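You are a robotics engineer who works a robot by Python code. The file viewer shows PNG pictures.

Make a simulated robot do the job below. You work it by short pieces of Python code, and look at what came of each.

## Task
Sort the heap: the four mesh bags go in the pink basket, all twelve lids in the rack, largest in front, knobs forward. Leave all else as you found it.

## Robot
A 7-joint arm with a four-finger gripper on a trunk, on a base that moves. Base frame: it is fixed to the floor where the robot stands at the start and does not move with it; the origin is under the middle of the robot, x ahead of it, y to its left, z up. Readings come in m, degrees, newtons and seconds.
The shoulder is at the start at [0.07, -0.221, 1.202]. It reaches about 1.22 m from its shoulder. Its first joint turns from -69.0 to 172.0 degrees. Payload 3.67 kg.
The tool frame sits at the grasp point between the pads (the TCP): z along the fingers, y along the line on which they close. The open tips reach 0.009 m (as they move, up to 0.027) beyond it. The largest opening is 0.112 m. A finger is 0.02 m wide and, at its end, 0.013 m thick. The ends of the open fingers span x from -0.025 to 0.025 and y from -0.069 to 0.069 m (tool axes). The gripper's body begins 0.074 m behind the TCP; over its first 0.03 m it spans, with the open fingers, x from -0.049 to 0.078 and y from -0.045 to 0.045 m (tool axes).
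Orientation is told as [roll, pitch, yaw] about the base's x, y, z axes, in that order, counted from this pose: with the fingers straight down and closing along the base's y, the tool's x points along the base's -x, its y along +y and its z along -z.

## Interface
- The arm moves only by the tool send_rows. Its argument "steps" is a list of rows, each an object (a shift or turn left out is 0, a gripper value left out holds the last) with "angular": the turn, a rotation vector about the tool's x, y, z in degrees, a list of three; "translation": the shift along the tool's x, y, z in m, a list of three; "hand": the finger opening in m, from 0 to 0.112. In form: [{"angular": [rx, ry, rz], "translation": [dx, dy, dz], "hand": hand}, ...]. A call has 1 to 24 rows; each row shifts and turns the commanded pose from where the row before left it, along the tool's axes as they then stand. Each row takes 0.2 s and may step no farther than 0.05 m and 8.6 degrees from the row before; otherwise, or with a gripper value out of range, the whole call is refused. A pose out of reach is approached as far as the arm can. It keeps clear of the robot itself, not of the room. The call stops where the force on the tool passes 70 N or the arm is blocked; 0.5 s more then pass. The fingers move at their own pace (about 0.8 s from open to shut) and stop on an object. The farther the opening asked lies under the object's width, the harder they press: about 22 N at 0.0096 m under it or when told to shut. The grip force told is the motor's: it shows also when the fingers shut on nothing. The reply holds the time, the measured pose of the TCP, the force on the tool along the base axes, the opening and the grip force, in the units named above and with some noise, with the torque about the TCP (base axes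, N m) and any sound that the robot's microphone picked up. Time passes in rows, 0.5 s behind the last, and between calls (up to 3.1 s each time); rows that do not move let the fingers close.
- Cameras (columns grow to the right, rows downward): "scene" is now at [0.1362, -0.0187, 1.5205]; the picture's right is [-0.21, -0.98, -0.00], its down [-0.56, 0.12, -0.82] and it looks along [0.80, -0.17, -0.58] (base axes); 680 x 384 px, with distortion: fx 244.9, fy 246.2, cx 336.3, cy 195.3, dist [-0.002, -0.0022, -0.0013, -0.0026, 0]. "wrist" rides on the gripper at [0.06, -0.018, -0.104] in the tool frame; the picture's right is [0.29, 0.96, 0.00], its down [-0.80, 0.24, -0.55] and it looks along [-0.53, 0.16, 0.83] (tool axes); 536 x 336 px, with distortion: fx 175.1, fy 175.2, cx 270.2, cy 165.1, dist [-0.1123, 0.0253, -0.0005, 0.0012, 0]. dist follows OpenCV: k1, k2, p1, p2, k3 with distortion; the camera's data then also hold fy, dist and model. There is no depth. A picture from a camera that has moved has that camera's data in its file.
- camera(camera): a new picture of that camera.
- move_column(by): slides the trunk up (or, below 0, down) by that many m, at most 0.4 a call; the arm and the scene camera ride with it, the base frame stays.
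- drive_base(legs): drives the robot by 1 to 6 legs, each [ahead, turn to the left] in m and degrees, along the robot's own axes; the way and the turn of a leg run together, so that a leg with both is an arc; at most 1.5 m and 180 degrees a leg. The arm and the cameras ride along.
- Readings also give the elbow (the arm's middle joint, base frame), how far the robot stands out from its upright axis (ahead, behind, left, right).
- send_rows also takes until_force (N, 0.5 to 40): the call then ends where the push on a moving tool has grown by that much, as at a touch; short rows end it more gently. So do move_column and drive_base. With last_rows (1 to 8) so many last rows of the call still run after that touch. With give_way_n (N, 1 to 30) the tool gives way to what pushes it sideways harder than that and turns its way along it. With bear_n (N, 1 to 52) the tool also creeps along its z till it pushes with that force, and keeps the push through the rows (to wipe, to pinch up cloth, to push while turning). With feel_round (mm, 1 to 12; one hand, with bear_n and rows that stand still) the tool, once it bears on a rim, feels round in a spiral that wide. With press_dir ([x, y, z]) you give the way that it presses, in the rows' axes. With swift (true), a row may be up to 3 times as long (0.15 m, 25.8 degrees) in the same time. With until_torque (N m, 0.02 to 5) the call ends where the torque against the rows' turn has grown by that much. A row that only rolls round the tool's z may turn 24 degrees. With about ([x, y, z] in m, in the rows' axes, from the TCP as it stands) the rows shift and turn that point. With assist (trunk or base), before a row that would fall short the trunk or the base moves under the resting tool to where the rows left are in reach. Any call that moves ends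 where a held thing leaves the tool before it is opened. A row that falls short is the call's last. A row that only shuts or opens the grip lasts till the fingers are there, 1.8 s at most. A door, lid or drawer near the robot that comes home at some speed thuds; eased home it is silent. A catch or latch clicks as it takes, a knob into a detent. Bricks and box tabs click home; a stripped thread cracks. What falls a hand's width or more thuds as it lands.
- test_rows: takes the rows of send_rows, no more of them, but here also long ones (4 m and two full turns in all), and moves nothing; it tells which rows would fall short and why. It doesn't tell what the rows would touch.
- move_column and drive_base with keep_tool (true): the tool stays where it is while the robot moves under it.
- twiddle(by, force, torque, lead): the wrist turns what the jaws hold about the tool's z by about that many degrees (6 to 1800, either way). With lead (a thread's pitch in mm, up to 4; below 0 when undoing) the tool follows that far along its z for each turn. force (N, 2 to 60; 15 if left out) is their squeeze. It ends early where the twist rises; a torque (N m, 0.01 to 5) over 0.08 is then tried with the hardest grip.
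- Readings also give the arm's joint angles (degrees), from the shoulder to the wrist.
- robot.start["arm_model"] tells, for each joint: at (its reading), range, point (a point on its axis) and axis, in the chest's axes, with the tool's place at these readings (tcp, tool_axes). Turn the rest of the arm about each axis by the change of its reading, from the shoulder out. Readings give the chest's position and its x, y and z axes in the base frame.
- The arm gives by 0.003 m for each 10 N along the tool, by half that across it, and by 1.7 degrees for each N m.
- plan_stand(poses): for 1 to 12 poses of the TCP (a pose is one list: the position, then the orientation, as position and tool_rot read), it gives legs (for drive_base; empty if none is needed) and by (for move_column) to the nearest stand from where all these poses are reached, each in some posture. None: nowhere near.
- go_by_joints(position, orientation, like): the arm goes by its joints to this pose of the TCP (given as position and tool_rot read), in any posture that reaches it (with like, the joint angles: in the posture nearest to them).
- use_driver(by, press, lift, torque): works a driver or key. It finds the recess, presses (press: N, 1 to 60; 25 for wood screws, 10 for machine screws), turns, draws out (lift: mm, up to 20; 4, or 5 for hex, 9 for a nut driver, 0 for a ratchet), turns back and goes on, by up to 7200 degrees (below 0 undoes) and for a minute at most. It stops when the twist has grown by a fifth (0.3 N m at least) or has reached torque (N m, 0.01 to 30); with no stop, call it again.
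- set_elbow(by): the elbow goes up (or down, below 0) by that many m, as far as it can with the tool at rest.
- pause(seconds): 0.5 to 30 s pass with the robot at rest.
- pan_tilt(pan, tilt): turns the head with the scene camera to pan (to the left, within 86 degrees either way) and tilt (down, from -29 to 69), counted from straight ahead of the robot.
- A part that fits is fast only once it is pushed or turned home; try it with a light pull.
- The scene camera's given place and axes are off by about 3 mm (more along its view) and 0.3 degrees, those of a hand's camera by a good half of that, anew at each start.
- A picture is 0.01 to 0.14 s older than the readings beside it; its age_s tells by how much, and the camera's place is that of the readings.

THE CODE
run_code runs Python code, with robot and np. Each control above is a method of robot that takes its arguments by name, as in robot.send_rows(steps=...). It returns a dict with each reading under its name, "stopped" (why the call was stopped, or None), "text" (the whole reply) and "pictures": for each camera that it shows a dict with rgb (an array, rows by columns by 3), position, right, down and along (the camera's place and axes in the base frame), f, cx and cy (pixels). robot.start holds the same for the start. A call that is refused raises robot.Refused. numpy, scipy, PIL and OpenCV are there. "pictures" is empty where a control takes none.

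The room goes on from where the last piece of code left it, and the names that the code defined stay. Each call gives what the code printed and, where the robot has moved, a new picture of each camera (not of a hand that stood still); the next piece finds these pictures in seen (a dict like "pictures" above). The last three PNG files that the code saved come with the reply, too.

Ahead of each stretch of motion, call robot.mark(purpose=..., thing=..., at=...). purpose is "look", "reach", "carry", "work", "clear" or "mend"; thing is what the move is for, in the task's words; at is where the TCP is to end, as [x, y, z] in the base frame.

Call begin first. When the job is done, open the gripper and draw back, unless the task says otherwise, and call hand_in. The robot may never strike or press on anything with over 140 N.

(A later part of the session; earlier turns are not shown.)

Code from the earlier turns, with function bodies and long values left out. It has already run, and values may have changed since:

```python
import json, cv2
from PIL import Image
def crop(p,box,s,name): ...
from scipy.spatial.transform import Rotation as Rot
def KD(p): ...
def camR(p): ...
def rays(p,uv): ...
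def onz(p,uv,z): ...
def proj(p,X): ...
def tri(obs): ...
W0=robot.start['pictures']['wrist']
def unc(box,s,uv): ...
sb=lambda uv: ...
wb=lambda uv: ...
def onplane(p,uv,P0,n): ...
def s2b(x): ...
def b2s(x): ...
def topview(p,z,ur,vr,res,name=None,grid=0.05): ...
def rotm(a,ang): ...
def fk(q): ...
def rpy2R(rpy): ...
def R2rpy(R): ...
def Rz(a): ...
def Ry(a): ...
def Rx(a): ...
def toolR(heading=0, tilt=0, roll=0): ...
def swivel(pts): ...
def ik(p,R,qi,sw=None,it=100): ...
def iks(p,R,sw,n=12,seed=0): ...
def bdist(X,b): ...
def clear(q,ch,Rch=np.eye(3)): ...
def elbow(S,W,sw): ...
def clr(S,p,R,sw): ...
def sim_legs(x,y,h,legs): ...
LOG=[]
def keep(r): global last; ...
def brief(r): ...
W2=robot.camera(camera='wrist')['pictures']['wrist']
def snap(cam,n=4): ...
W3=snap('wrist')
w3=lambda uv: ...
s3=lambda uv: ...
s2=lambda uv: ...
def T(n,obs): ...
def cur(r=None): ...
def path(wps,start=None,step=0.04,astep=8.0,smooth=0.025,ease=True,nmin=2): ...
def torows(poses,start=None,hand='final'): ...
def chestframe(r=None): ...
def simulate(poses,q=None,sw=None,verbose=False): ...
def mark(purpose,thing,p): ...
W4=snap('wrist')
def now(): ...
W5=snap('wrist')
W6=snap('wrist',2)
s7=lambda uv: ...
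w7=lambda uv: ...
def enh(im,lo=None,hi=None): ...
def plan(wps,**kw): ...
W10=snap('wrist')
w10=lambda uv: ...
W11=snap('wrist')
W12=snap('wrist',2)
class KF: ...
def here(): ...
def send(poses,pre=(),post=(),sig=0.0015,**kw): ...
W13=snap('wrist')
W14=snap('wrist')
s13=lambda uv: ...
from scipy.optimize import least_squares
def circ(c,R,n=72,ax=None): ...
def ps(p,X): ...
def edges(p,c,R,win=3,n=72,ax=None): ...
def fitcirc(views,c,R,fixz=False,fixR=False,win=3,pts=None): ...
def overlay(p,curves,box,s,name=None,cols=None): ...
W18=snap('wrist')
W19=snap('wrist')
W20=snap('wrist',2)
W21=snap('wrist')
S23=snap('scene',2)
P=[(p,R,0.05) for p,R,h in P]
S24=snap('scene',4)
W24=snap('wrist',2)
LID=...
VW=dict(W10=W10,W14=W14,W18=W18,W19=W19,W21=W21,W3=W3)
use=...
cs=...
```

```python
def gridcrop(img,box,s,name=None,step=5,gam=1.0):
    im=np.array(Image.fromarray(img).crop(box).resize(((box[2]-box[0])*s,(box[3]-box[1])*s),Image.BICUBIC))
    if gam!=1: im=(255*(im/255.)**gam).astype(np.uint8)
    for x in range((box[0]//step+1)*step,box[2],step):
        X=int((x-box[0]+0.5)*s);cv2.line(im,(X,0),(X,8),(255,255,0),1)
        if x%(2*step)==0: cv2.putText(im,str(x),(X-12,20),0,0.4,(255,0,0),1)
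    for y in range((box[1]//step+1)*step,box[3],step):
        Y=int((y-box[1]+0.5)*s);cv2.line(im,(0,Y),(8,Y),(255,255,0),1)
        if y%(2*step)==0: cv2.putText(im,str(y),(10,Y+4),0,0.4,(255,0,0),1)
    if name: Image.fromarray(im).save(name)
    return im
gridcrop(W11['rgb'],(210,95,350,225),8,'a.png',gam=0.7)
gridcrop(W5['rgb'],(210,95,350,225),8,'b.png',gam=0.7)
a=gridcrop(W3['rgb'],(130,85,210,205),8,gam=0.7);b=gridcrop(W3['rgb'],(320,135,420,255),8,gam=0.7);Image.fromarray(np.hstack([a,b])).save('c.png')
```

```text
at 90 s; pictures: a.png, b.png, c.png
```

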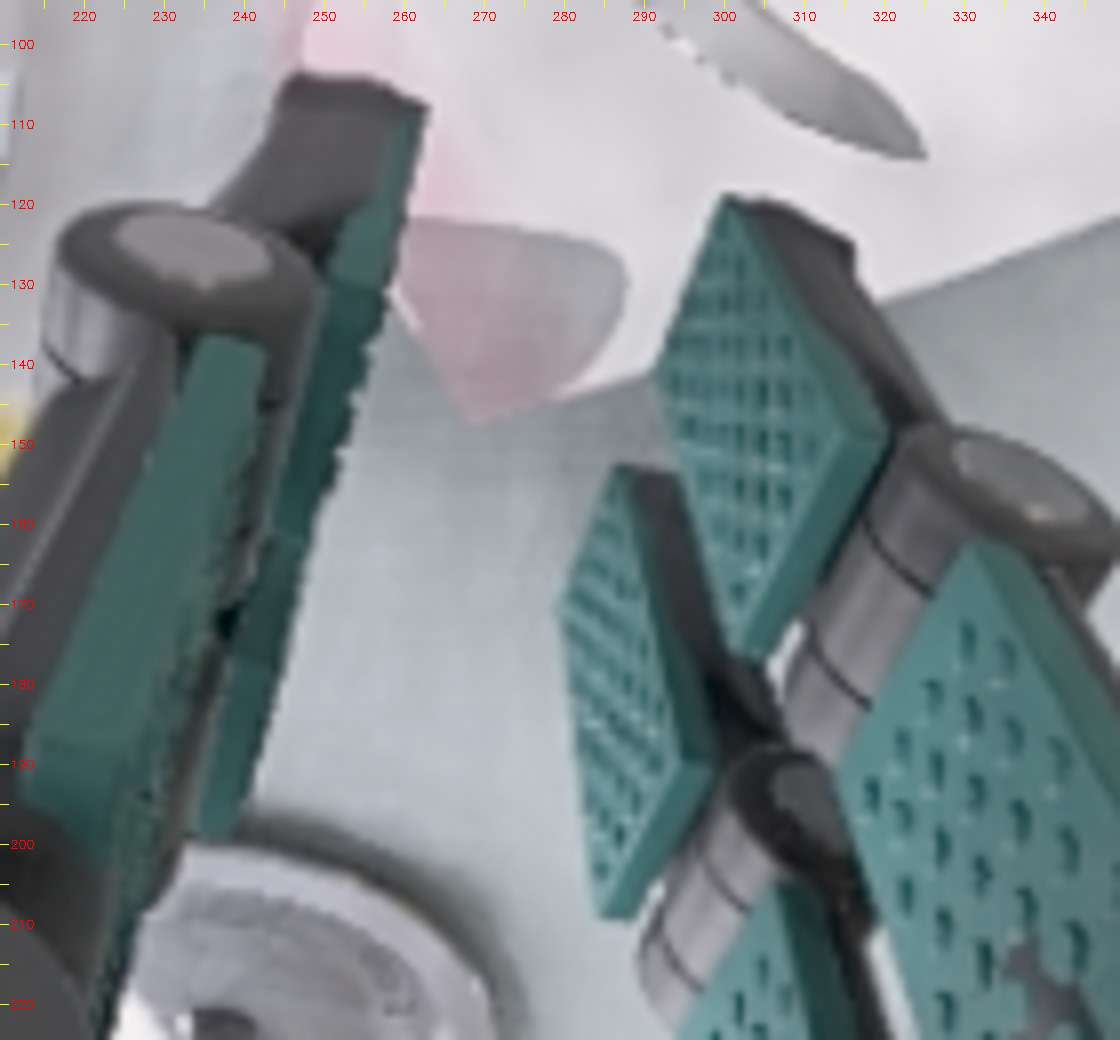

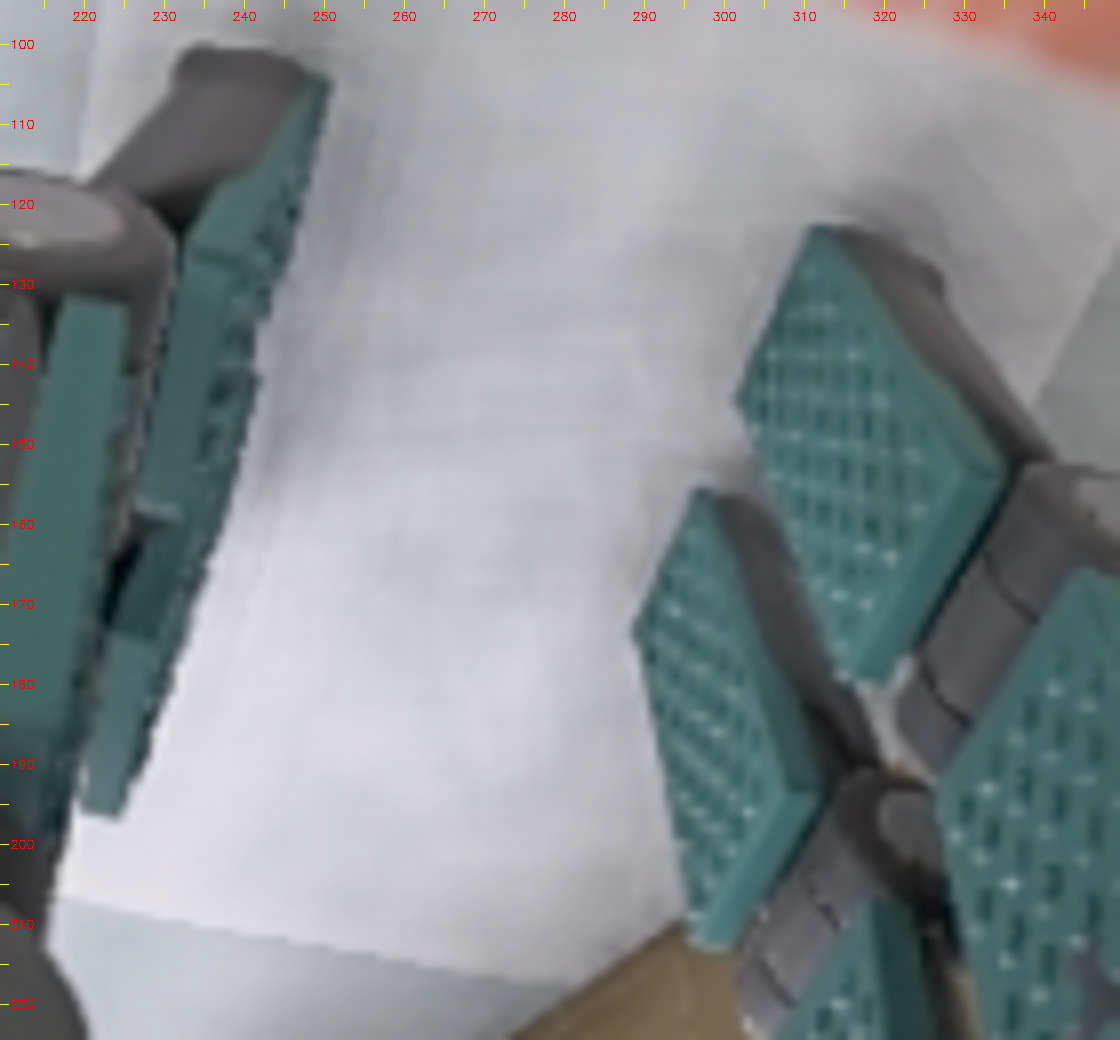

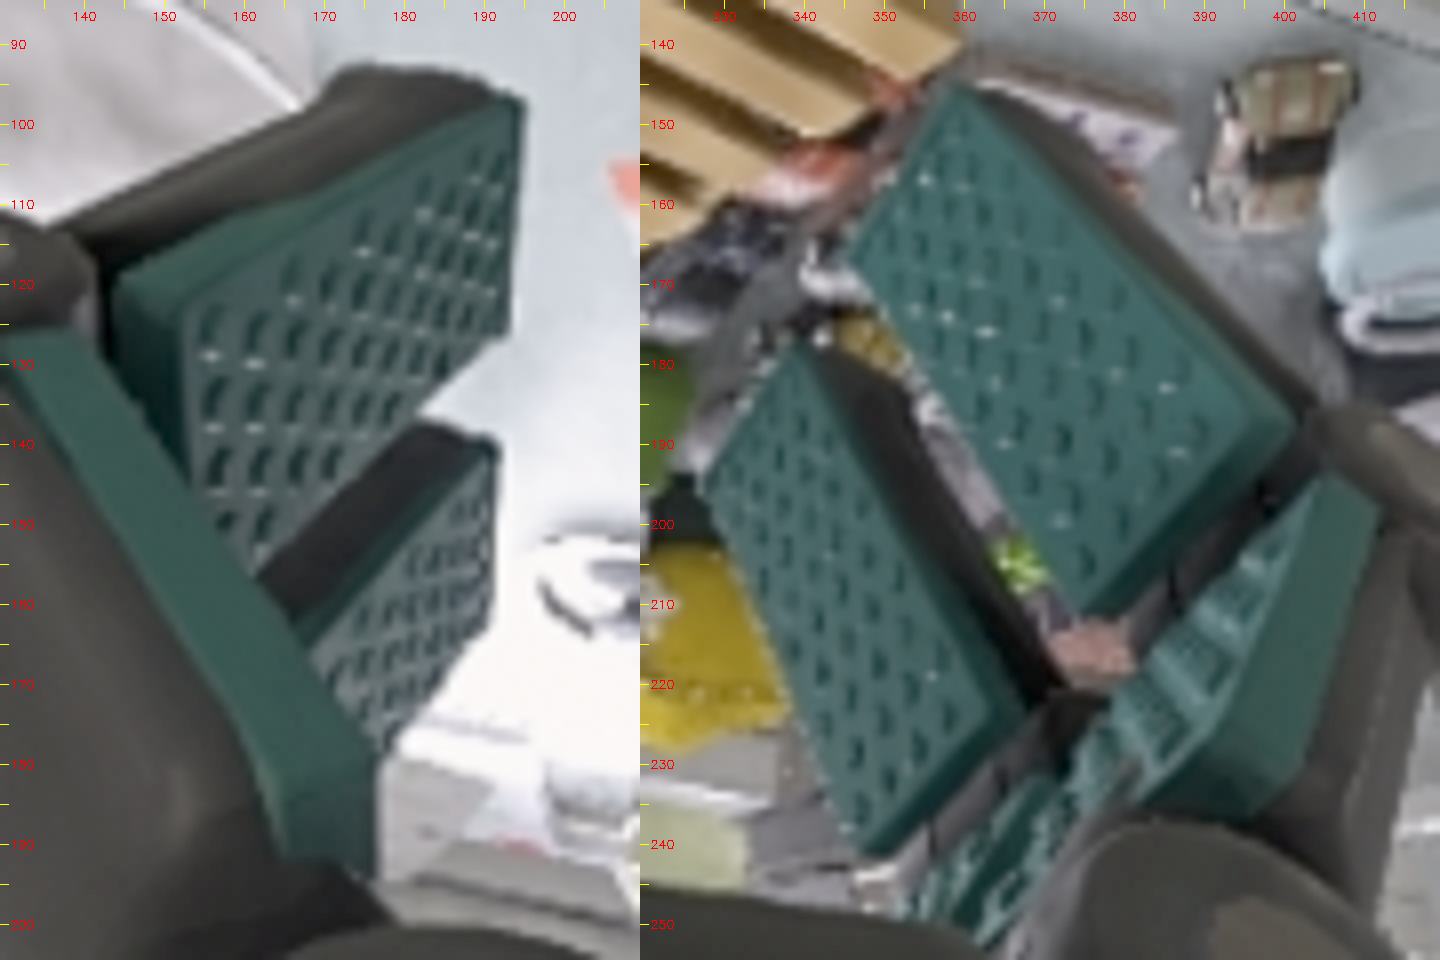

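```python
# nominal mount from the readings
def toolpose_of(p):
    Rc=camR(p);Rt=Rc@MR.T;return np.array(p['position'])-Rt@MT,Rt
Ms=[];Ts=[]
for r in LOG:
    if 'wrist' in r['pictures']:
        p=r['pictures']['wrist'];Rt=rpy2R(r['tool_rot']);Ms.append(Rt.T@camR(p));Ts.append(Rt.T@(np.array(p['position'])-r['position']))
MR=Rot.from_matrix(Ms).mean().as_matrix();MT=np.mean(Ts,0);print(MT,np.std(Ts,0),np.degrees((Rot.from_matrix(Ms)*Rot.from_matrix(MR).inv()).as_rotvec()).std(0));print(MR.T)
def corr(p,x,xv=None):
    pt,Rt=toolpose_of(p);q=dict(p)
    Rc=Rt@Rot.from_rotvec(x[3:6]).as_matrix()@MR;pos=pt+Rt@(MT+x[:3])
    if xv is not None: pos=pos+xv[:3];Rc=Rot.from_rotvec(xv[3:6]).as_matrix()@Rc
    q['position']=pos;q['right'],q['down'],q['along']=Rc.T;return q
def toolcam(x):
    q={k:W3[k] for k in('f','fy','cx','cy','dist')};Rc=Rot.from_rotvec(x[3:6]).as_matrix()@MR
    q['position']=MT+x[:3];q['right'],q['down'],q['along']=Rc.T;return q
A=lambda uv:unc((210,95),8,uv);Lf=lambda uv:unc((130,85),8,uv);Rg=lambda uv:unc((320,135),8,(uv[0]-640,uv[1]))
PADS=[]
for wi,(w,f,side,tips,bases) in enumerate([(0.0277,A,1,[(725,196),(651,378),(615,466),(556,606)],[(845,432),(738,655),(682,765),(600,917)]),(0.0277,A,-1,[(428,108),None,None,None],[None,None,None,(235,838)]),
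 (0.0453,A,1,[(811,226),(734,402),(696,489),(632,631)],[(972,472),(845,680),(786,792),(693,948)]),(0.0453,A,-1,[(332,79),None,None,None],[(228,262),None,None,(122,818)]),
 (0.1119,Lf,-1,[(526,103),(510,333),(499,445),(491,624)],[(188,310),None,None,None]),(0.1119,Rg,1,[(952,82),(843,262),(793,345),(702,482)],[(1252,425),(1085,612),(992,722),(865,855)])]):
    for b,l in enumerate((tips,bases)):
        for k,uv in enumerate(l):
            if uv: PADS.append((wi//2,w,side,b,k,f(uv)))
def padres(x,g):
    c=toolcam(x);xo,xi,dy,L=g[:4];o=[]
    for wi,w,side,b,k,uv in PADS:
        o.append(proj(c,[[xo,xi,-xi,-xo][k],side*(w/2+dy+(g[7] if b else 0)),g[4+wi]-b*L])-uv)
    return np.array(o).ravel()
g0=np.array([0.025,0.005,0,0.028,0.024,0.023,0.009,0])
s=least_squares(lambda y:np.r_[padres(y[:6],y[6:])/0.5,y[:3]/0.002,y[3:6]/np.radians(0.2),(y[6:]-g0)/[0.001,0.002,0.001,0.01,0.01,0.01,0.001,0.001]],np.r_[np.zeros(6),g0],x_scale=0.001)
print(s.x[:3],np.degrees(s.x[3:6]),s.x[6:]);print(padres(s.x[:6],s.x[6:]).round(1))
```

```text
Traceback (most recent call last):
  File "code42", line 9, in <module>
    MR=Rot.from_matrix(Ms).mean().as_matrix();MT=np.mean(Ts,0);print(MT,np.std(Ts,0),np.degrees((Rot.from_matrix(Ms)*Rot.from_matrix(MR).inv()).as_rotvec()).std(0));print(MR.T)
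       ~~~~~~~~~~~~~~~^^^^
ValueError: Expected `matrix` to have shape (3, 3) or (N, 3, 3), got (0,)
at 90 s; pictures: none, as the robot has not moved
```

```python
def toolpose_of(p):
    Rc=camR(p);Rt=Rc@MR.T;return np.array(p['position'])-Rt@MT,Rt
Ms=[];Ts=[]
for p in [W0,W2,W3,W4,W5,W6,W10,W11,W12,W13,W14,W18,W19,W20,W21,W24]:
    r=min(LOG+[robot.start],key=lambda r:np.linalg.norm(np.array(r['position'])+rpy2R(r['tool_rot'])@[0.06,-0.018,-0.104]-p['position']))
    Rt=rpy2R(r['tool_rot']);Ms.append(Rt.T@camR(p));Ts.append(Rt.T@(np.array(p['position'])-r['position']))
print(np.array(Ts))
MR=Rot.from_matrix(Ms).mean().as_matrix();MT=np.median(Ts,0);print(MT,np.std(Ts,0),np.degrees((Rot.from_matrix(Ms)*Rot.from_matrix(MR).inv()).as_rotvec()).std(0));print(MR.T)
def corr(p,x,xv=None):
    pt,Rt=toolpose_of(p);q=dict(p)
    Rc=Rt@Rot.from_rotvec(x[3:6]).as_matrix()@MR;pos=pt+Rt@(MT+x[:3])
    if xv is not None: pos=pos+xv[:3];Rc=Rot.from_rotvec(xv[3:6]).as_matrix()@Rc
    q['position']=pos;q['right'],q['down'],q['along']=Rc.T;return q
def toolcam(x):
    q={k:W3[k] for k in('f','fy','cx','cy','dist')};Rc=Rot.from_rotvec(x[3:6]).as_matrix()@MR
    q['position']=MT+x[:3];q['right'],q['down'],q['along']=Rc.T;return q
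A=lambda uv:unc((210,95),8,uv);Lf=lambda uv:unc((130,85),8,uv);Rg=lambda uv:unc((320,135),8,(uv[0]-640,uv[1]))
PADS=[]
for wi,(w,f,side,tips,bases) in enumerate([(0.0277,A,1,[(725,196),(651,378),(615,466),(556,606)],[(845,432),(738,655),(682,765),(600,917)]),(0.0277,A,-1,[(428,108),None,None,None],[None,None,None,(235,838)]),
 (0.0453,A,1,[(811,226),(734,402),(696,489),(632,631)],[(972,472),(845,680),(786,792),(693,948)]),(0.0453,A,-1,[(332,79),None,None,None],[(228,262),None,None,(122,818)]),
 (0.1119,Lf,-1,[(526,103),(510,333),(499,445),(491,624)],[(188,310),None,None,None]),(0.1119,Rg,1,[(952,82),(843,262),(793,345),(702,482)],[(1252,425),(1085,612),(992,722),(865,855)])]):
    for b,l in enumerate((tips,bases)):
        for k,uv in enumerate(l):
            if uv: PADS.append((wi//2,w,side,b,k,f(uv)))
def padres(x,g):
    c=toolcam(x);xo,xi,dy,L=g[:4];o=[]
    for wi,w,side,b,k,uv in PADS:
        o.append(proj(c,[[xo,xi,-xi,-xo][k],side*(w/2+dy+(g[7] if b else 0)),g[4+wi]-b*L])-uv)
    return np.array(o).ravel()
g0=np.array([0.025,0.005,0,0.028,0.024,0.023,0.009,0]);gs=np.array([0.001,0.002,0.001,0.01,0.01,0.01,0.001,0.001])
s=least_squares(lambda y:np.r_[padres(y[:6],y[6:])/0.5,y[:3]/0.002,y[3:6]/np.radians(0.2),(y[6:]-g0)/gs],np.r_[np.zeros(6),g0],x_scale=0.001)
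print(s.x[:3],np.degrees(s.x[3:6]),s.x[6:]);print(padres(s.x[:6],s.x[6:]).round(1))
```

```text
[[ 0.0591 -0.0191 -0.1053]
 [ 0.0596 -0.0188 -0.1034]
 [ 0.0593 -0.017  -0.1044]
 [ 0.0593 -0.0179 -0.1021]
 [ 0.06   -0.0187 -0.1048]
 [ 0.059  -0.0176 -0.1043]
 [ 0.0595 -0.0174 -0.1032]
 [ 0.0606 -0.0181 -0.1028]
 [ 0.0594 -0.0163 -0.105 ]
 [ 0.0591 -0.0182 -0.1049]
 [ 0.0587 -0.0181 -0.1045]
 [ 0.0602 -0.0177 -0.1036]
 [ 0.0596 -0.0183 -0.1043]
 [ 0.0605 -0.0186 -0.1043]
 [ 0.0601 -0.019  -0.104 ]
 [ 0.0594 -0.0165 -0.1034]]
[ 0.0594 -0.0181 -0.1043] [0.0005 0.0008 0.0008] [0.0706 0.1185 0.0693]
[[ 0.2885  0.9575 -0.0002]
 [-0.797   0.24   -0.5542]
 [-0.5306  0.16    0.8324]]
[ 0.     -0.0015  0.0039] [-0.0473 -0.023  -0.0273] [0.0245 0.0055 0.0005 0.0447 0.0259 0.0253 0.008  0.0016]
[ 0.   0.4  0.4 -0.4  0.3  0.1  0.4  0.4  0.1 -0.  -0.1 -0.6 -0.  -0.7  0.   0.3 -0.1  0.2 -0.7  0.4  0.2  0.3  0.4 -0.2  0.1  0.3  0.3  0.  -0.8
 -0.3  0.3  0.2  0.1 -0.5  0.5 -0.5 -0.   0.6  1.3  0.5 -0.2  0.6  0.4  0.3  0.1 -0.3  0.4  0.2  0.2 -0.2 -1.4 -0.3 -0.2  0.7  0.2 -0.7 -0.5 -0.1
 -0.1 -0.3  0.5 -0.5 -0.5  0.8 -0.1 -0.8 -1.   0.3]
at 90 s; pictures: none, as the robot has not moved
```

```python
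VW=dict(W3=W3,W4=W4,W5=W5,W10=W10,W11=W11,W14=W14,W18=W18,W19=W19,W21=W21)
# rim edge points, found view by view
ED=[]
for n,vs in use.items():
    z=0.910 if n[0]=='L' else 0.9145
    if n in('L9','L10'): continue
    for v in vs:
        x=np.r_[LID[n][:2],z,LID[n][2]]
        best=None
        for du in (-0.003,0,0.003):
            for dv in (-0.002,0.002):
                y,m,k=fitcirc([VW[v]],x[:3]+[du,dv,0],x[3],fixz=True,fixR=True,win=3)
                e=edges(VW[v],y[:3],y[3],1.2)
                if len(e)<8: continue
                d=np.linalg.norm(e[:,None]-ps(VW[v],circ(y[:3],y[3],720))[None],axis=2).min(1);e=e[d<0.7]
                if best is None or len(e)>len(best[1]): best=(y,e)
        if best is not None and len(best[1])>=20: ED.append((n,v,best[1]));print(n,v,best[0][:2],len(best[1]))
```

```text
a W10 [ 1.0559 -0.1458] 69
a W14 [ 1.0559 -0.1468] 50
a W21 [ 1.0537 -0.1468] 63
b W10 [ 1.1056 -0.1929] 66
b W14 [ 1.1053 -0.1939] 51
b W18 [ 1.1041 -0.1937] 35
b W21 [ 1.1033 -0.1937] 60
c W10 [ 1.1574 -0.1476] 70
c W14 [ 1.1579 -0.1483] 62
c W18 [ 1.1555 -0.148 ] 71
c W19 [ 1.1553 -0.1479] 59
c W21 [ 1.1549 -0.1479] 65
d W10 [ 1.1915 -0.2017] 58
d W14 [ 1.1913 -0.2026] 53
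d W18 [ 1.1904 -0.2027] 60
d W19 [ 1.1904 -0.202 ] 62
d W21 [ 1.1888 -0.202 ] 56
e W10 [ 1.2304 -0.1501] 64
e W14 [ 1.2308 -0.151 ] 68
e W18 [ 1.2278 -0.1508] 47
e W19 [ 1.2276 -0.1504] 49
e W21 [ 1.2261 -0.1507] 61
f W10 [ 1.2791 -0.1991] 54
f W14 [ 1.2789 -0.1997] 64
f W18 [ 1.2769 -0.1992] 48
f W21 [ 1.2747 -0.1971] 40
g W10 [ 0.9831 -0.1445] 24
g W21 [ 0.9811 -0.1454] 27
h W10 [ 1.0199 -0.1983] 34
h W21 [ 1.0183 -0.1992] 60
L8 W18 [1.1718 0.1289] 58
L8 W19 [1.1717 0.13  ] 34
L8 W21 [1.1704 0.1302] 64
at 90 s; pictures: none, as the robot has not moved
```

```python
gridcrop(W4['rgb'],(340,55,480,205),8,'a.png')
gridcrop(W14['rgb'],(335,120,480,225),9,'b.png')
gridcrop(W21['rgb'],(425,40,536,160),9,'c.png');
```

```text
at 90 s; pictures: a.png, b.png, c.png
```

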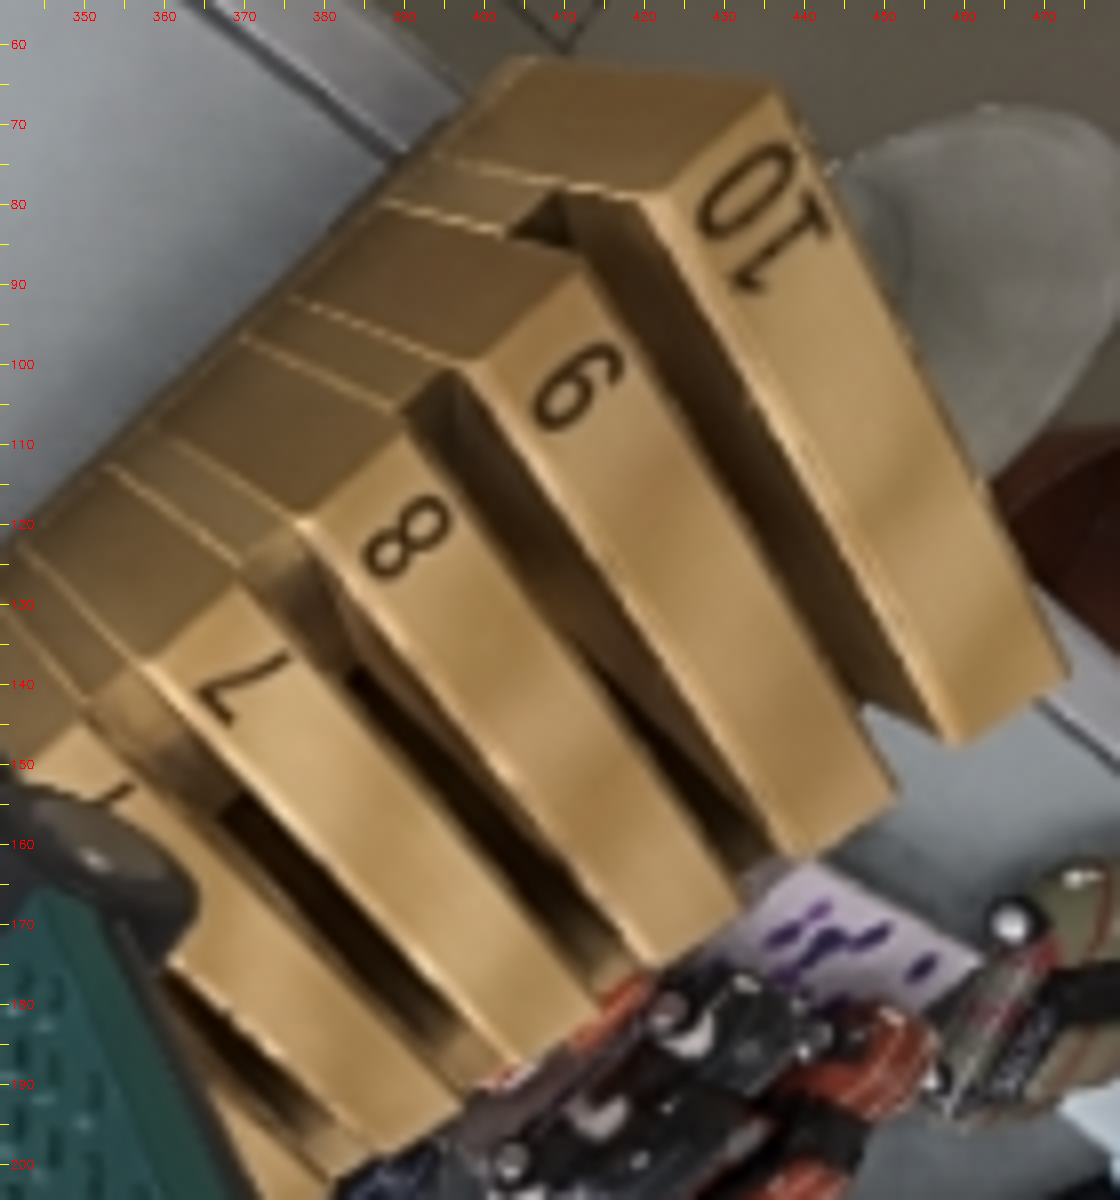

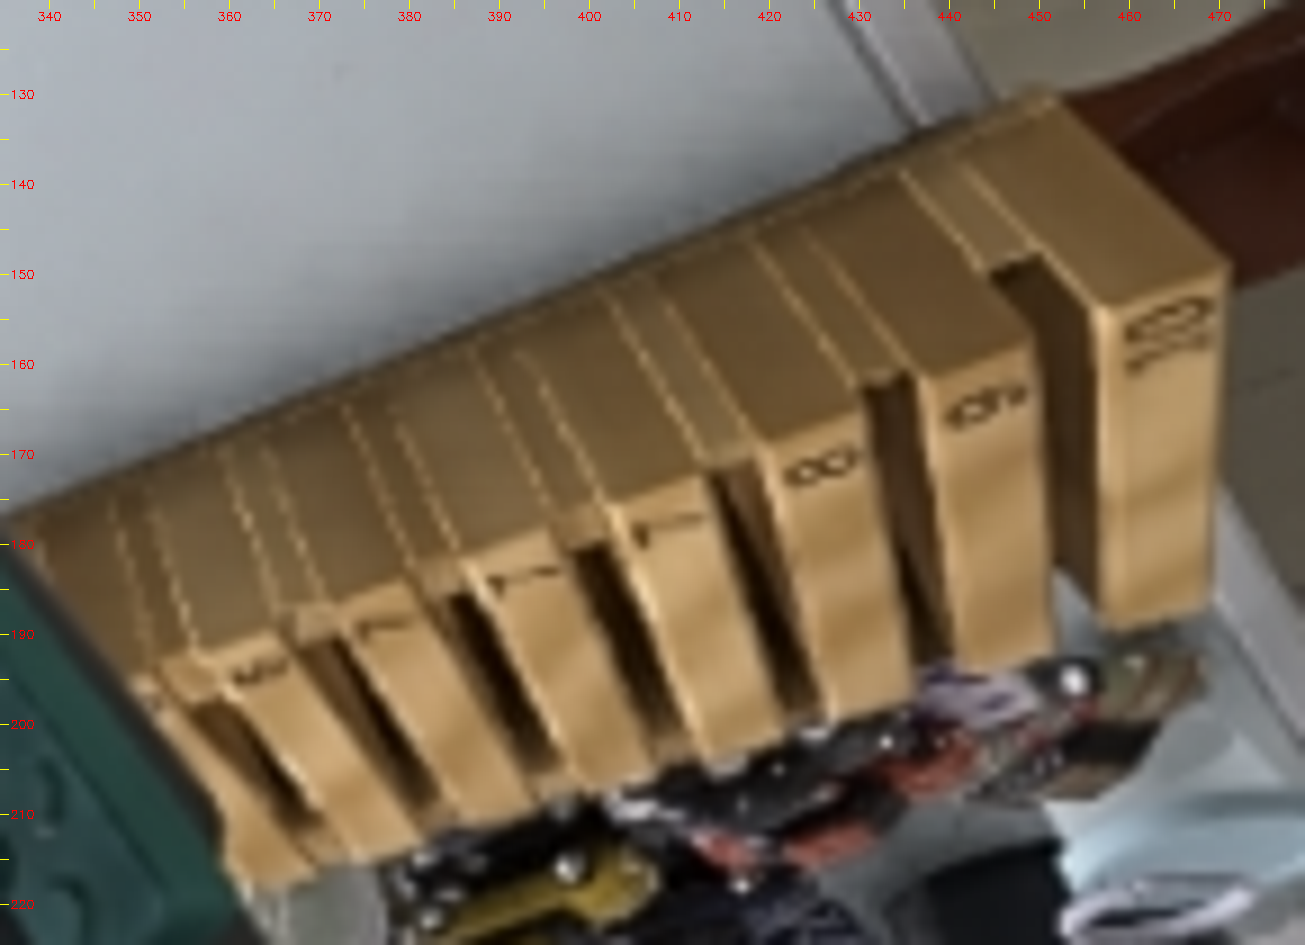

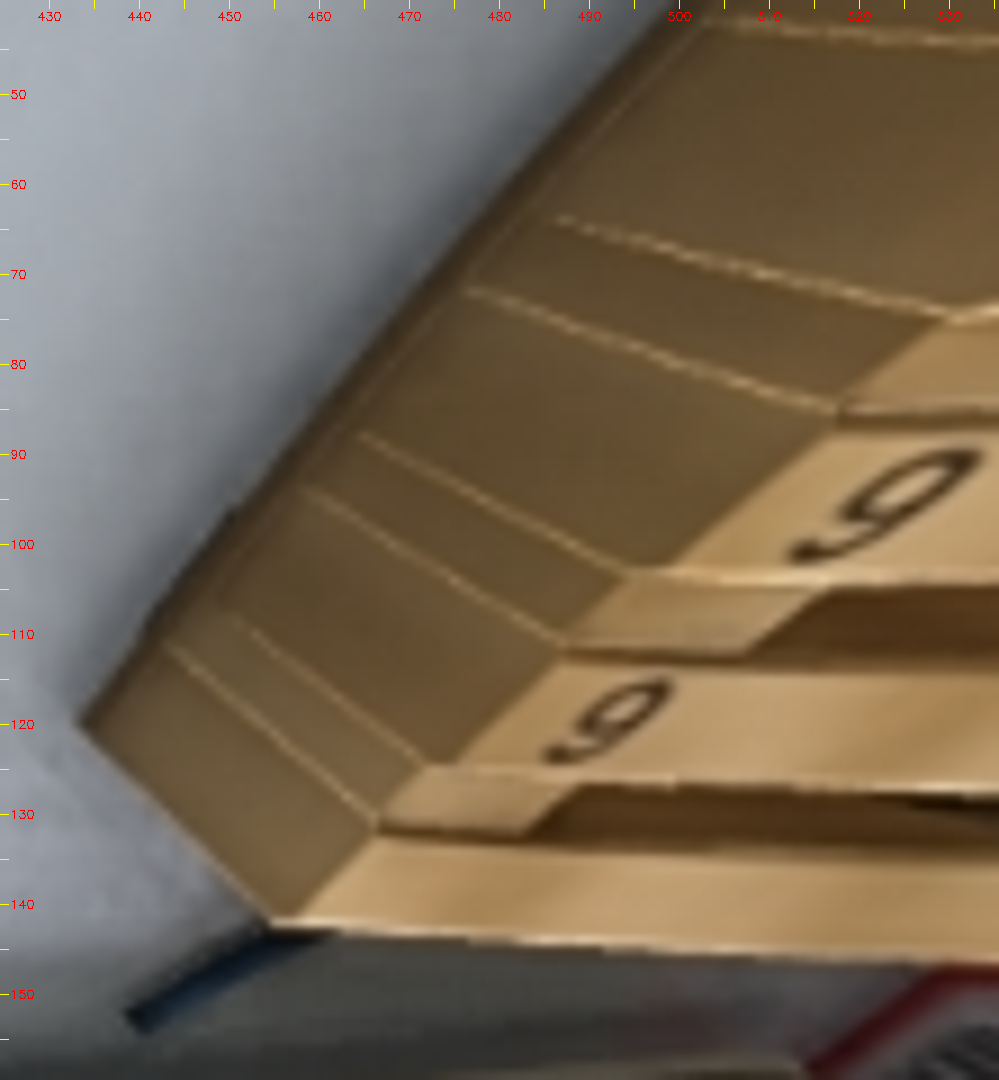

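```python
RO=[]
def addR(v,box,s,items):
    for k,f,sd,lv,uv in items: RO.append((v,k,f,sd,lv,unc(box,s,uv)))
def quad(k,*uv): return [(k,f,sd,1,u) for (f,sd),u in zip([(0,-1),(1,-1),(0,1),(1,1)],uv) if u]
addR('W4',(340,55),8,quad(0,(775,90),(655,200),(1070,680),(955,748))+quad(1,(580,268),(478,368),(902,797),(792,860))+quad(2,(405,428),(308,520),(748,908),(648,968))+quad(3,(238,588),(148,665),(600,1025),(510,1080))+quad(4,(80,725),None,(462,1112),(382,1153))+[(0,0,-1,0,(515,58))])
addR('W14',(335,120),9,quad(0,(1231,266),(1100,310),(1212,610),(1106,632))+quad(1,(1032,340),(922,378),(1053,657),(955,676))+quad(2,(862,412),(762,447),(910,700),(828,718))+quad(3,(704,475),(612,506),(783,742),(706,760))+quad(4,(548,535),(468,563),(655,780),(588,795))+quad(5,(404,583),(335,610),(532,815),(475,830))+quad(6,(272,634),(205,657),(425,845),(365,862))+[(0,0,-1,0,(1045,88))])
addR('W21',(425,40),9,quad(12,(372,838),(272,925))+quad(11,(558,662),(448,768))+quad(10,(828,433),(660,572))+[(12,1,-1,0,(78,722))])
addR('W3',(180,80),7,quad(0,(885,208),(845,250),(1265,418))+quad(12,None,(390,742),None,(635,820))+[(0,0,-1,0,(893,70))])
addR('W5',(0,0),3,quad(2,(1508,388),(1402,447),(1592,660),(1508,678))+quad(3,(1362,492),(1278,530),(1472,700),(1405,720))+quad(4,(1252,570),(1180,598)))
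addR('W11',(0,0),3,quad(0,(1588,753))+[(0,0,-1,0,(1440,648))])
addR('W18',(0,0),3,[(12,1,-1,0,(1512,338))])
def rackpt(k,al,lat,dz=0):  # k=[u,v,psi,ztop,width,pitch,divider,zbase]
    c,s_=np.cos(k[2]),np.sin(k[2]);return np.array([k[0]+c*al-s_*lat,k[1]+s_*al+c*lat,k[3]+dz])
PO=[('pink',[('W10',(865,417)),('W4',(474,393)),('W5',(335,436))],[1.0894,0.0604,0.908]),('y1',[('W10',(830,484)),('W4',(459,457)),('W5',(331,517))],[1.128,0.0564,0.9055]),
 ('redR',[('W4',(712,202)),('W5',(692,139)),('W3',tuple((w3((182,178))+0.5)*3-0.5))],[0.975,0.127,0.905]),('redL',[('W4',(967,267)),('W5',(1103,270)),('W3',tuple((w3((540,208))+0.5)*3-0.5))],[0.954,0.22,0.905])]
names=sorted({e[0] for e in ED});vn=list(VW)
k0=np.array([0.902,0.332,np.radians(-11),0.957,0.107,0.0245,0.016,0.904])
def unpack(y):
    i=0;o={}
    for n,l in [('x',6),('g',8),('k',8),('zz',3),('L',2*len(names)),('P',3*len(PO)),('V',6*len(vn))]: o[n]=y[i:i+l];i+=l
    return o
def res(y,parts=False):
    o=unpack(y);C={v:corr(VW[v],o['x'],o['V'][6*i:6*i+6]) for i,v in enumerate(vn)};k=o['k']
    rl=[]
    for n,v,e in ED:
        c=o['L'][2*names.index(n):][:2];z=o['zz'][1 if n[0]=='L' else 0];R=LID[n][2]+o['zz'][2];e=e[::3]
        X=b2s(onz(C[v],e,z));d=X[:,:2]-c;rr=np.linalg.norm(d,axis=1);Y=X.copy();Y[:,:2]=c+d/rr[:,None]*R
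        rl.append(np.sign(rr-R)*np.linalg.norm(ps(C[v],Y)-e,axis=1))
    rl=np.concatenate(rl)
    rk=np.array([ps(C[v],rackpt(k,kk*k[5]+f*k[6],sd*k[4]/2,0 if lv else k[7]-k[3]))-uv for v,kk,f,sd,lv,uv in RO]).ravel()
    rp=np.array([ps(C[v],o['P'][3*i:3*i+3])-w10(uv) for i,(n,ob,_) in enumerate(PO) for v,uv in ob]).ravel()
    pr=padres(o['x'],o['g'])
    if parts: return rl,rk,rp,pr
    return np.r_[rl/0.5,rk/0.7,rp/0.5,pr/0.6,o['x'][:3]/0.002,o['x'][3:]/np.radians(0.2),(o['g']-g0)/gs,(o['V'].reshape(-1,6)/np.r_[[0.0005]*3,[np.radians(0.08)]*3]).ravel()]
y0=np.r_[np.zeros(6),g0,k0,[0.9145,0.910,0],np.array([LID[n][:2] for n in names]).ravel(),np.array([p[2] for p in PO]).ravel(),np.zeros(6*len(vn))]
y0[6:14]=s.x[6:]
sb_=least_squares(res,y0,x_scale=0.001,loss='soft_l1',f_scale=2,max_nfev=30);o=unpack(sb_.x)
sd_=unpack(np.sqrt(np.diag(np.linalg.inv(sb_.jac.T@sb_.jac))))
print('mount',o['x'][:3],np.degrees(o['x'][3:]),sd_['x']);print('g',o['g'],sd_['g']);print('rack',o['k'],np.degrees(o['k'][2]),sd_['k']);print('zz',o['zz'],sd_['zz'])
print(dict(zip(names,o['L'].reshape(-1,2))));print(o['P'].reshape(-1,3));print(o['V'].reshape(-1,6));print([np.sqrt(np.mean(a**2)).round(2) for a in res(sb_.x,True)])
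```

```text
mount [-0.0003 -0.0012  0.0042] [0.0719 0.1731 0.0037] [0.0003 0.0002 0.0009 0.0011 0.0012 0.0013]
g [0.0244 0.0055 0.0006 0.0449 0.0265 0.0259 0.0085 0.0016] [0.0002 0.0001 0.0002 0.0004 0.001  0.001  0.0009 0.0002]
rack [ 0.8998  0.3378 -0.2247  0.9479  0.1091  0.025   0.0153  0.9011] -12.874883321258652 [0.0006 0.0008 0.0021 0.001  0.0006 0.0001 0.0002 0.0011]
zz [ 0.9117  0.9058 -0.0003] [0.001  0.001  0.0001]
{'L8': array([1.1712, 0.1277]), 'a': array([ 1.0547, -0.1474]), 'b': array([ 1.1038, -0.1941]), 'c': array([ 1.1547, -0.1485]), 'd': array([ 1.1891, -0.2023]), 'e': array([ 1.2264, -0.1511]), 'f': array([ 1.2746, -0.1988]), 'g': array([ 0.9826, -0.1462]), 'h': array([ 1.0193, -0.1998])}
[[1.0898 0.0581 0.9026]
 [1.1285 0.0541 0.8993]
 [0.9766 0.126  0.9023]
 [0.9543 0.2191 0.9015]]
[[ 0.0003  0.0005  0.0002  0.0011 -0.0005  0.0005]
 [-0.0003 -0.0007  0.0002 -0.0002  0.001   0.0001]
 [ 0.0001  0.0001 -0.0009  0.001   0.      0.0011]
 [-0.0001 -0.0009 -0.0005 -0.0014  0.0031  0.0003]
 [-0.      0.0001  0.0009  0.0023  0.0003  0.    ]
 [-0.0005  0.0001  0.0005  0.0007  0.0044 -0.0001]
 [ 0.      0.0005  0.0001 -0.0008  0.0007 -0.0004]
 [-0.0002  0.0001 -0.     -0.0021  0.0002 -0.0006]
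 [ 0.0008 -0.0001 -0.0007 -0.0032 -0.0018 -0.0001]]
[np.float64(0.33), np.float64(1.0), np.float64(0.23), np.float64(0.47)]
at 90 s; pictures: none, as the robot has not moved
```

```python
XM=o['x'].copy();RK=o['k'].copy();G=o['g'].copy()
CV={v:corr(VW[v],XM,o['V'][6*i:6*i+6]) for i,v in enumerate(vn)}
def seg(a,b,n=25): return np.array(a)+(np.array(b)-np.array(a))*np.linspace(0,1,n)[:,None]
def rackcurves(k,ks=range(13)):
    cs=[]
    for kk in ks:
        for f in (0,1): cs.append(seg(rackpt(k,kk*k[5]+f*k[6],-k[4]/2),rackpt(k,kk*k[5]+f*k[6],k[4]/2)))
    return cs
rk=res(sb_.x,True)[1].reshape(-1,2)
for x,e in zip(RO,rk):
    if np.abs(e).max()>1.3: print(x[:5],e.round(1))
cs=rackcurves(RK);cl=[(255,0,0),(0,255,0)]*13
overlay(CV['W10'],cs,(360,90,536,260),7,'a.png',cl)
overlay(CV['W3'],cs,(225,85,370,205),8,'b.png',cl)
overlay(CV['W4'],cs,(230,55,480,245),5,'c.png',cl);
```

```text
('W4', 0, 0, -1, 1) [1.4 0.5]
('W4', 0, 1, 1, 1) [1.5 0.7]
('W4', 1, 1, 1, 1) [1.3 0.7]
('W4', 3, 0, 1, 1) [-0.4 -2.2]
('W4', 3, 1, 1, 1) [ 0.2 -1.9]
('W4', 4, 0, 1, 1) [-0.3 -1.4]
('W14', 0, 0, -1, 1) [-0.2  1.8]
('W14', 0, 1, -1, 1) [0.8 1.6]
('W14', 1, 1, 1, 1) [1.5 0.8]
('W21', 10, 1, -1, 1) [-1.6  0.1]
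('W5', 2, 0, -1, 1) [-1.3  2.4]
('W5', 2, 1, -1, 1) [1.7 1.5]
('W5', 2, 0, 1, 1) [ 2.  -0.9]
('W5', 2, 1, 1, 1) [1.6 1.2]
('W5', 3, 0, -1, 1) [-2.  -2.9]
('W5', 3, 1, -1, 1) [1.7 0. ]
('W5', 3, 0, 1, 1) [-1.3 -1.2]
('W5', 4, 0, -1, 1) [-4.  -4.2]
('W11', 0, 0, -1, 0) [-1.5  0. ]
at 90 s; pictures: a.png, b.png, c.png
```

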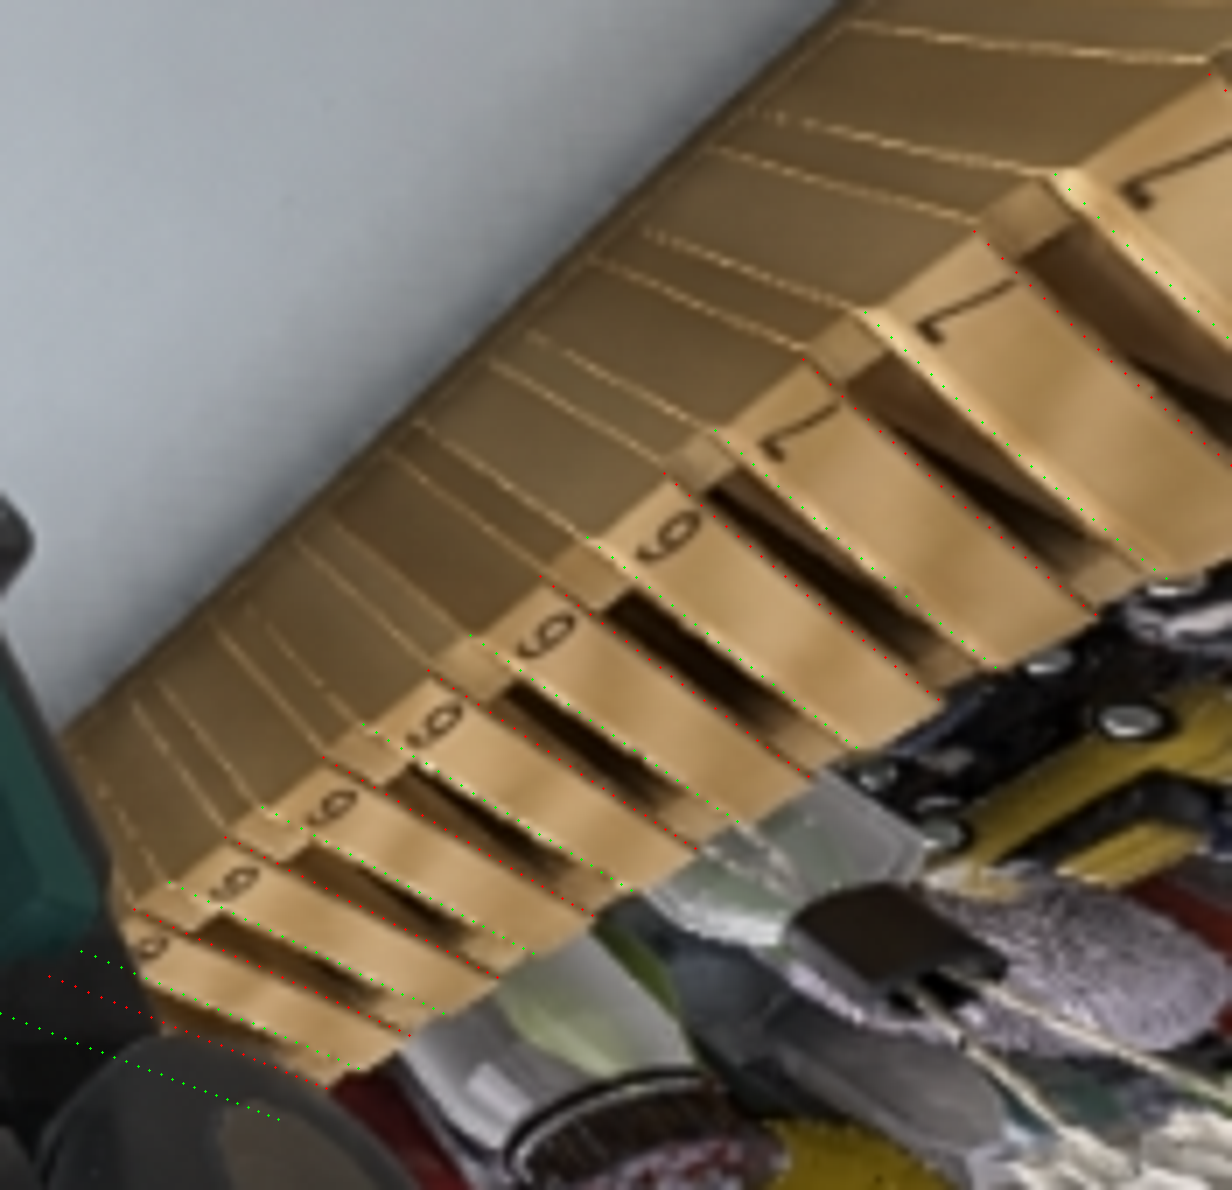

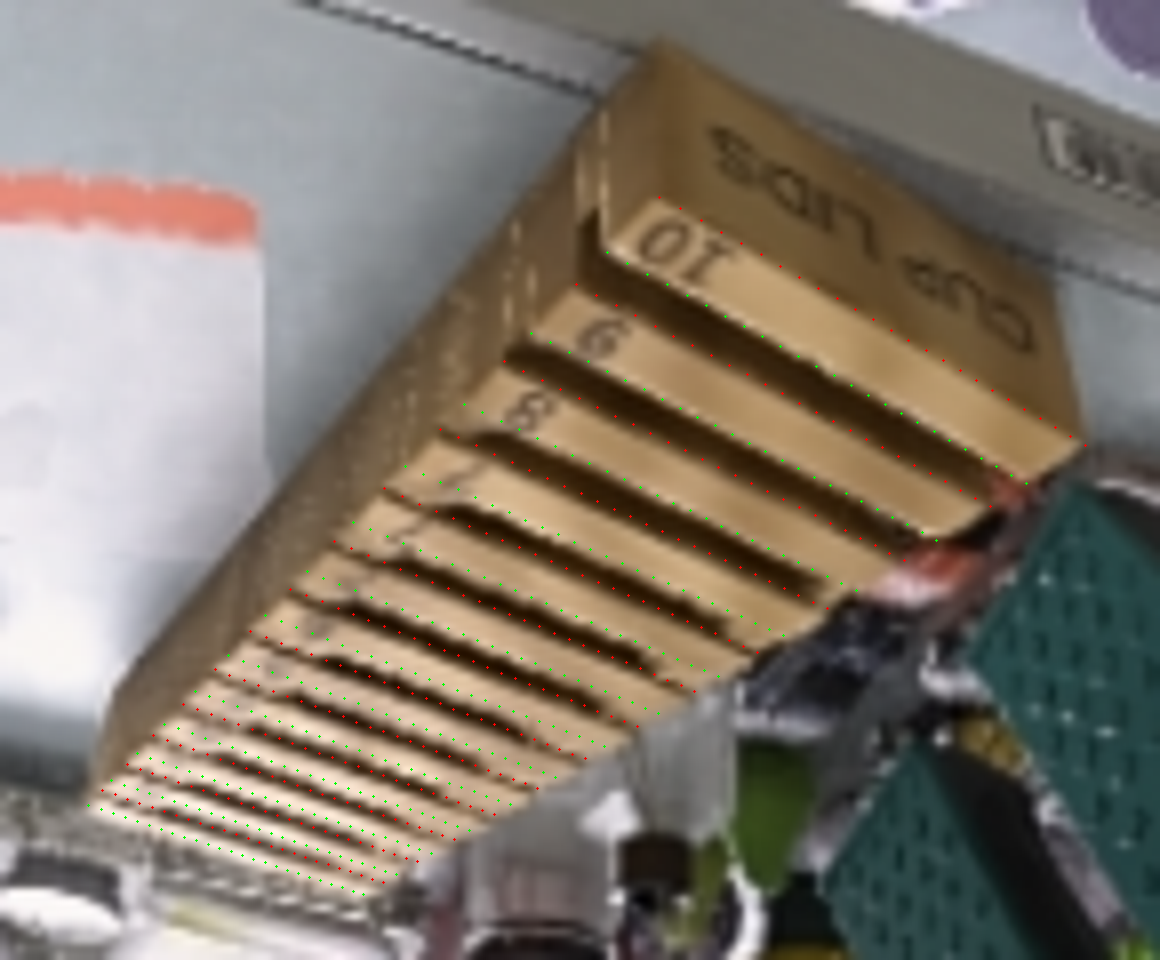

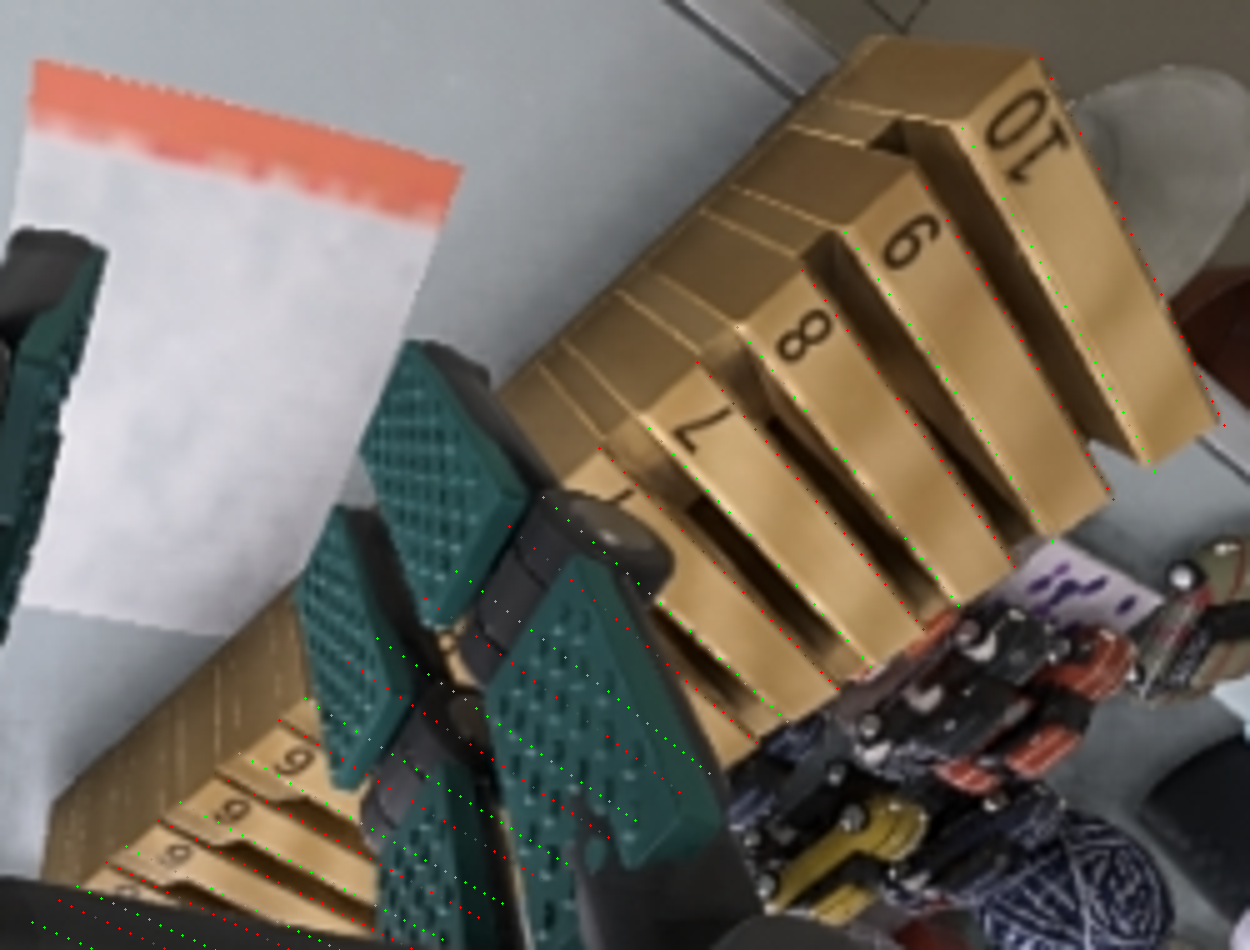

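```python
for n,c in zip(names,o['L'].reshape(-1,2)): LID[n][:2]=list(c)
ZT,ZS=0.9117,0.9065
cs=[];cl=[]
for n in 'cde':
    cs+=[circ(np.r_[LID[n][:2],ZT],LID[n][2]-0.0003),circ(np.r_[LID[n][:2],ZT+0.012],0.009,30),circ(np.r_[LID[n][:2],ZT+0.008],0.009,30),circ(np.r_[LID[n][:2],ZT-0.001],0.004,16)];cl+=[(255,0,0),(0,255,0),(255,255,0),(0,255,255)]
overlay(CV['W19'],cs,(30,0,200,160),7,'a.png',cl)
cs=[];cl=[]
for n in ['L8']:
    cs+=[circ(np.r_[LID[n][:2],ZS],LID[n][2]-0.0003),circ(np.r_[LID[n][:2],ZS+0.012],0.011,30),circ(np.r_[LID[n][:2],ZS+0.008],0.011,30),circ(np.r_[LID[n][:2],ZS-0.001],0.004,16)];cl+=[(255,0,0),(0,255,0),(255,255,0),(0,255,255)]
overlay(CV['W18'],cs,(400,35,510,135),9,'b.png',cl)
for n,vs in [('L9',['W14','W21','W18','W19']),('L10',['W14','W21'])]:
    x=fitcirc([CV[v] for v in vs],np.r_[LID[n][:2],ZS],LID[n][2]-0.0003,win=3,fixR=True,fixz=True);print(n,x);LID[n][:2]=list(x[0][:2])
cs=[circ(np.r_[v[:2],ZS if n[0]=='L' else ZT],v[2],24) for n,v in LID.items()]
overlay(S24,cs,(295,148,430,220),9,'c.png',[(255,0,0)]*12);
```

```text
L9 (array([ 1.1423, -0.0276,  0.9065,  0.0467]), np.float64(0.31), 204)
L10 (array([1.0032, 0.0171, 0.9065, 0.0517]), np.float64(0.64), 40)
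at 90 s; pictures: a.png, b.png, c.png
```

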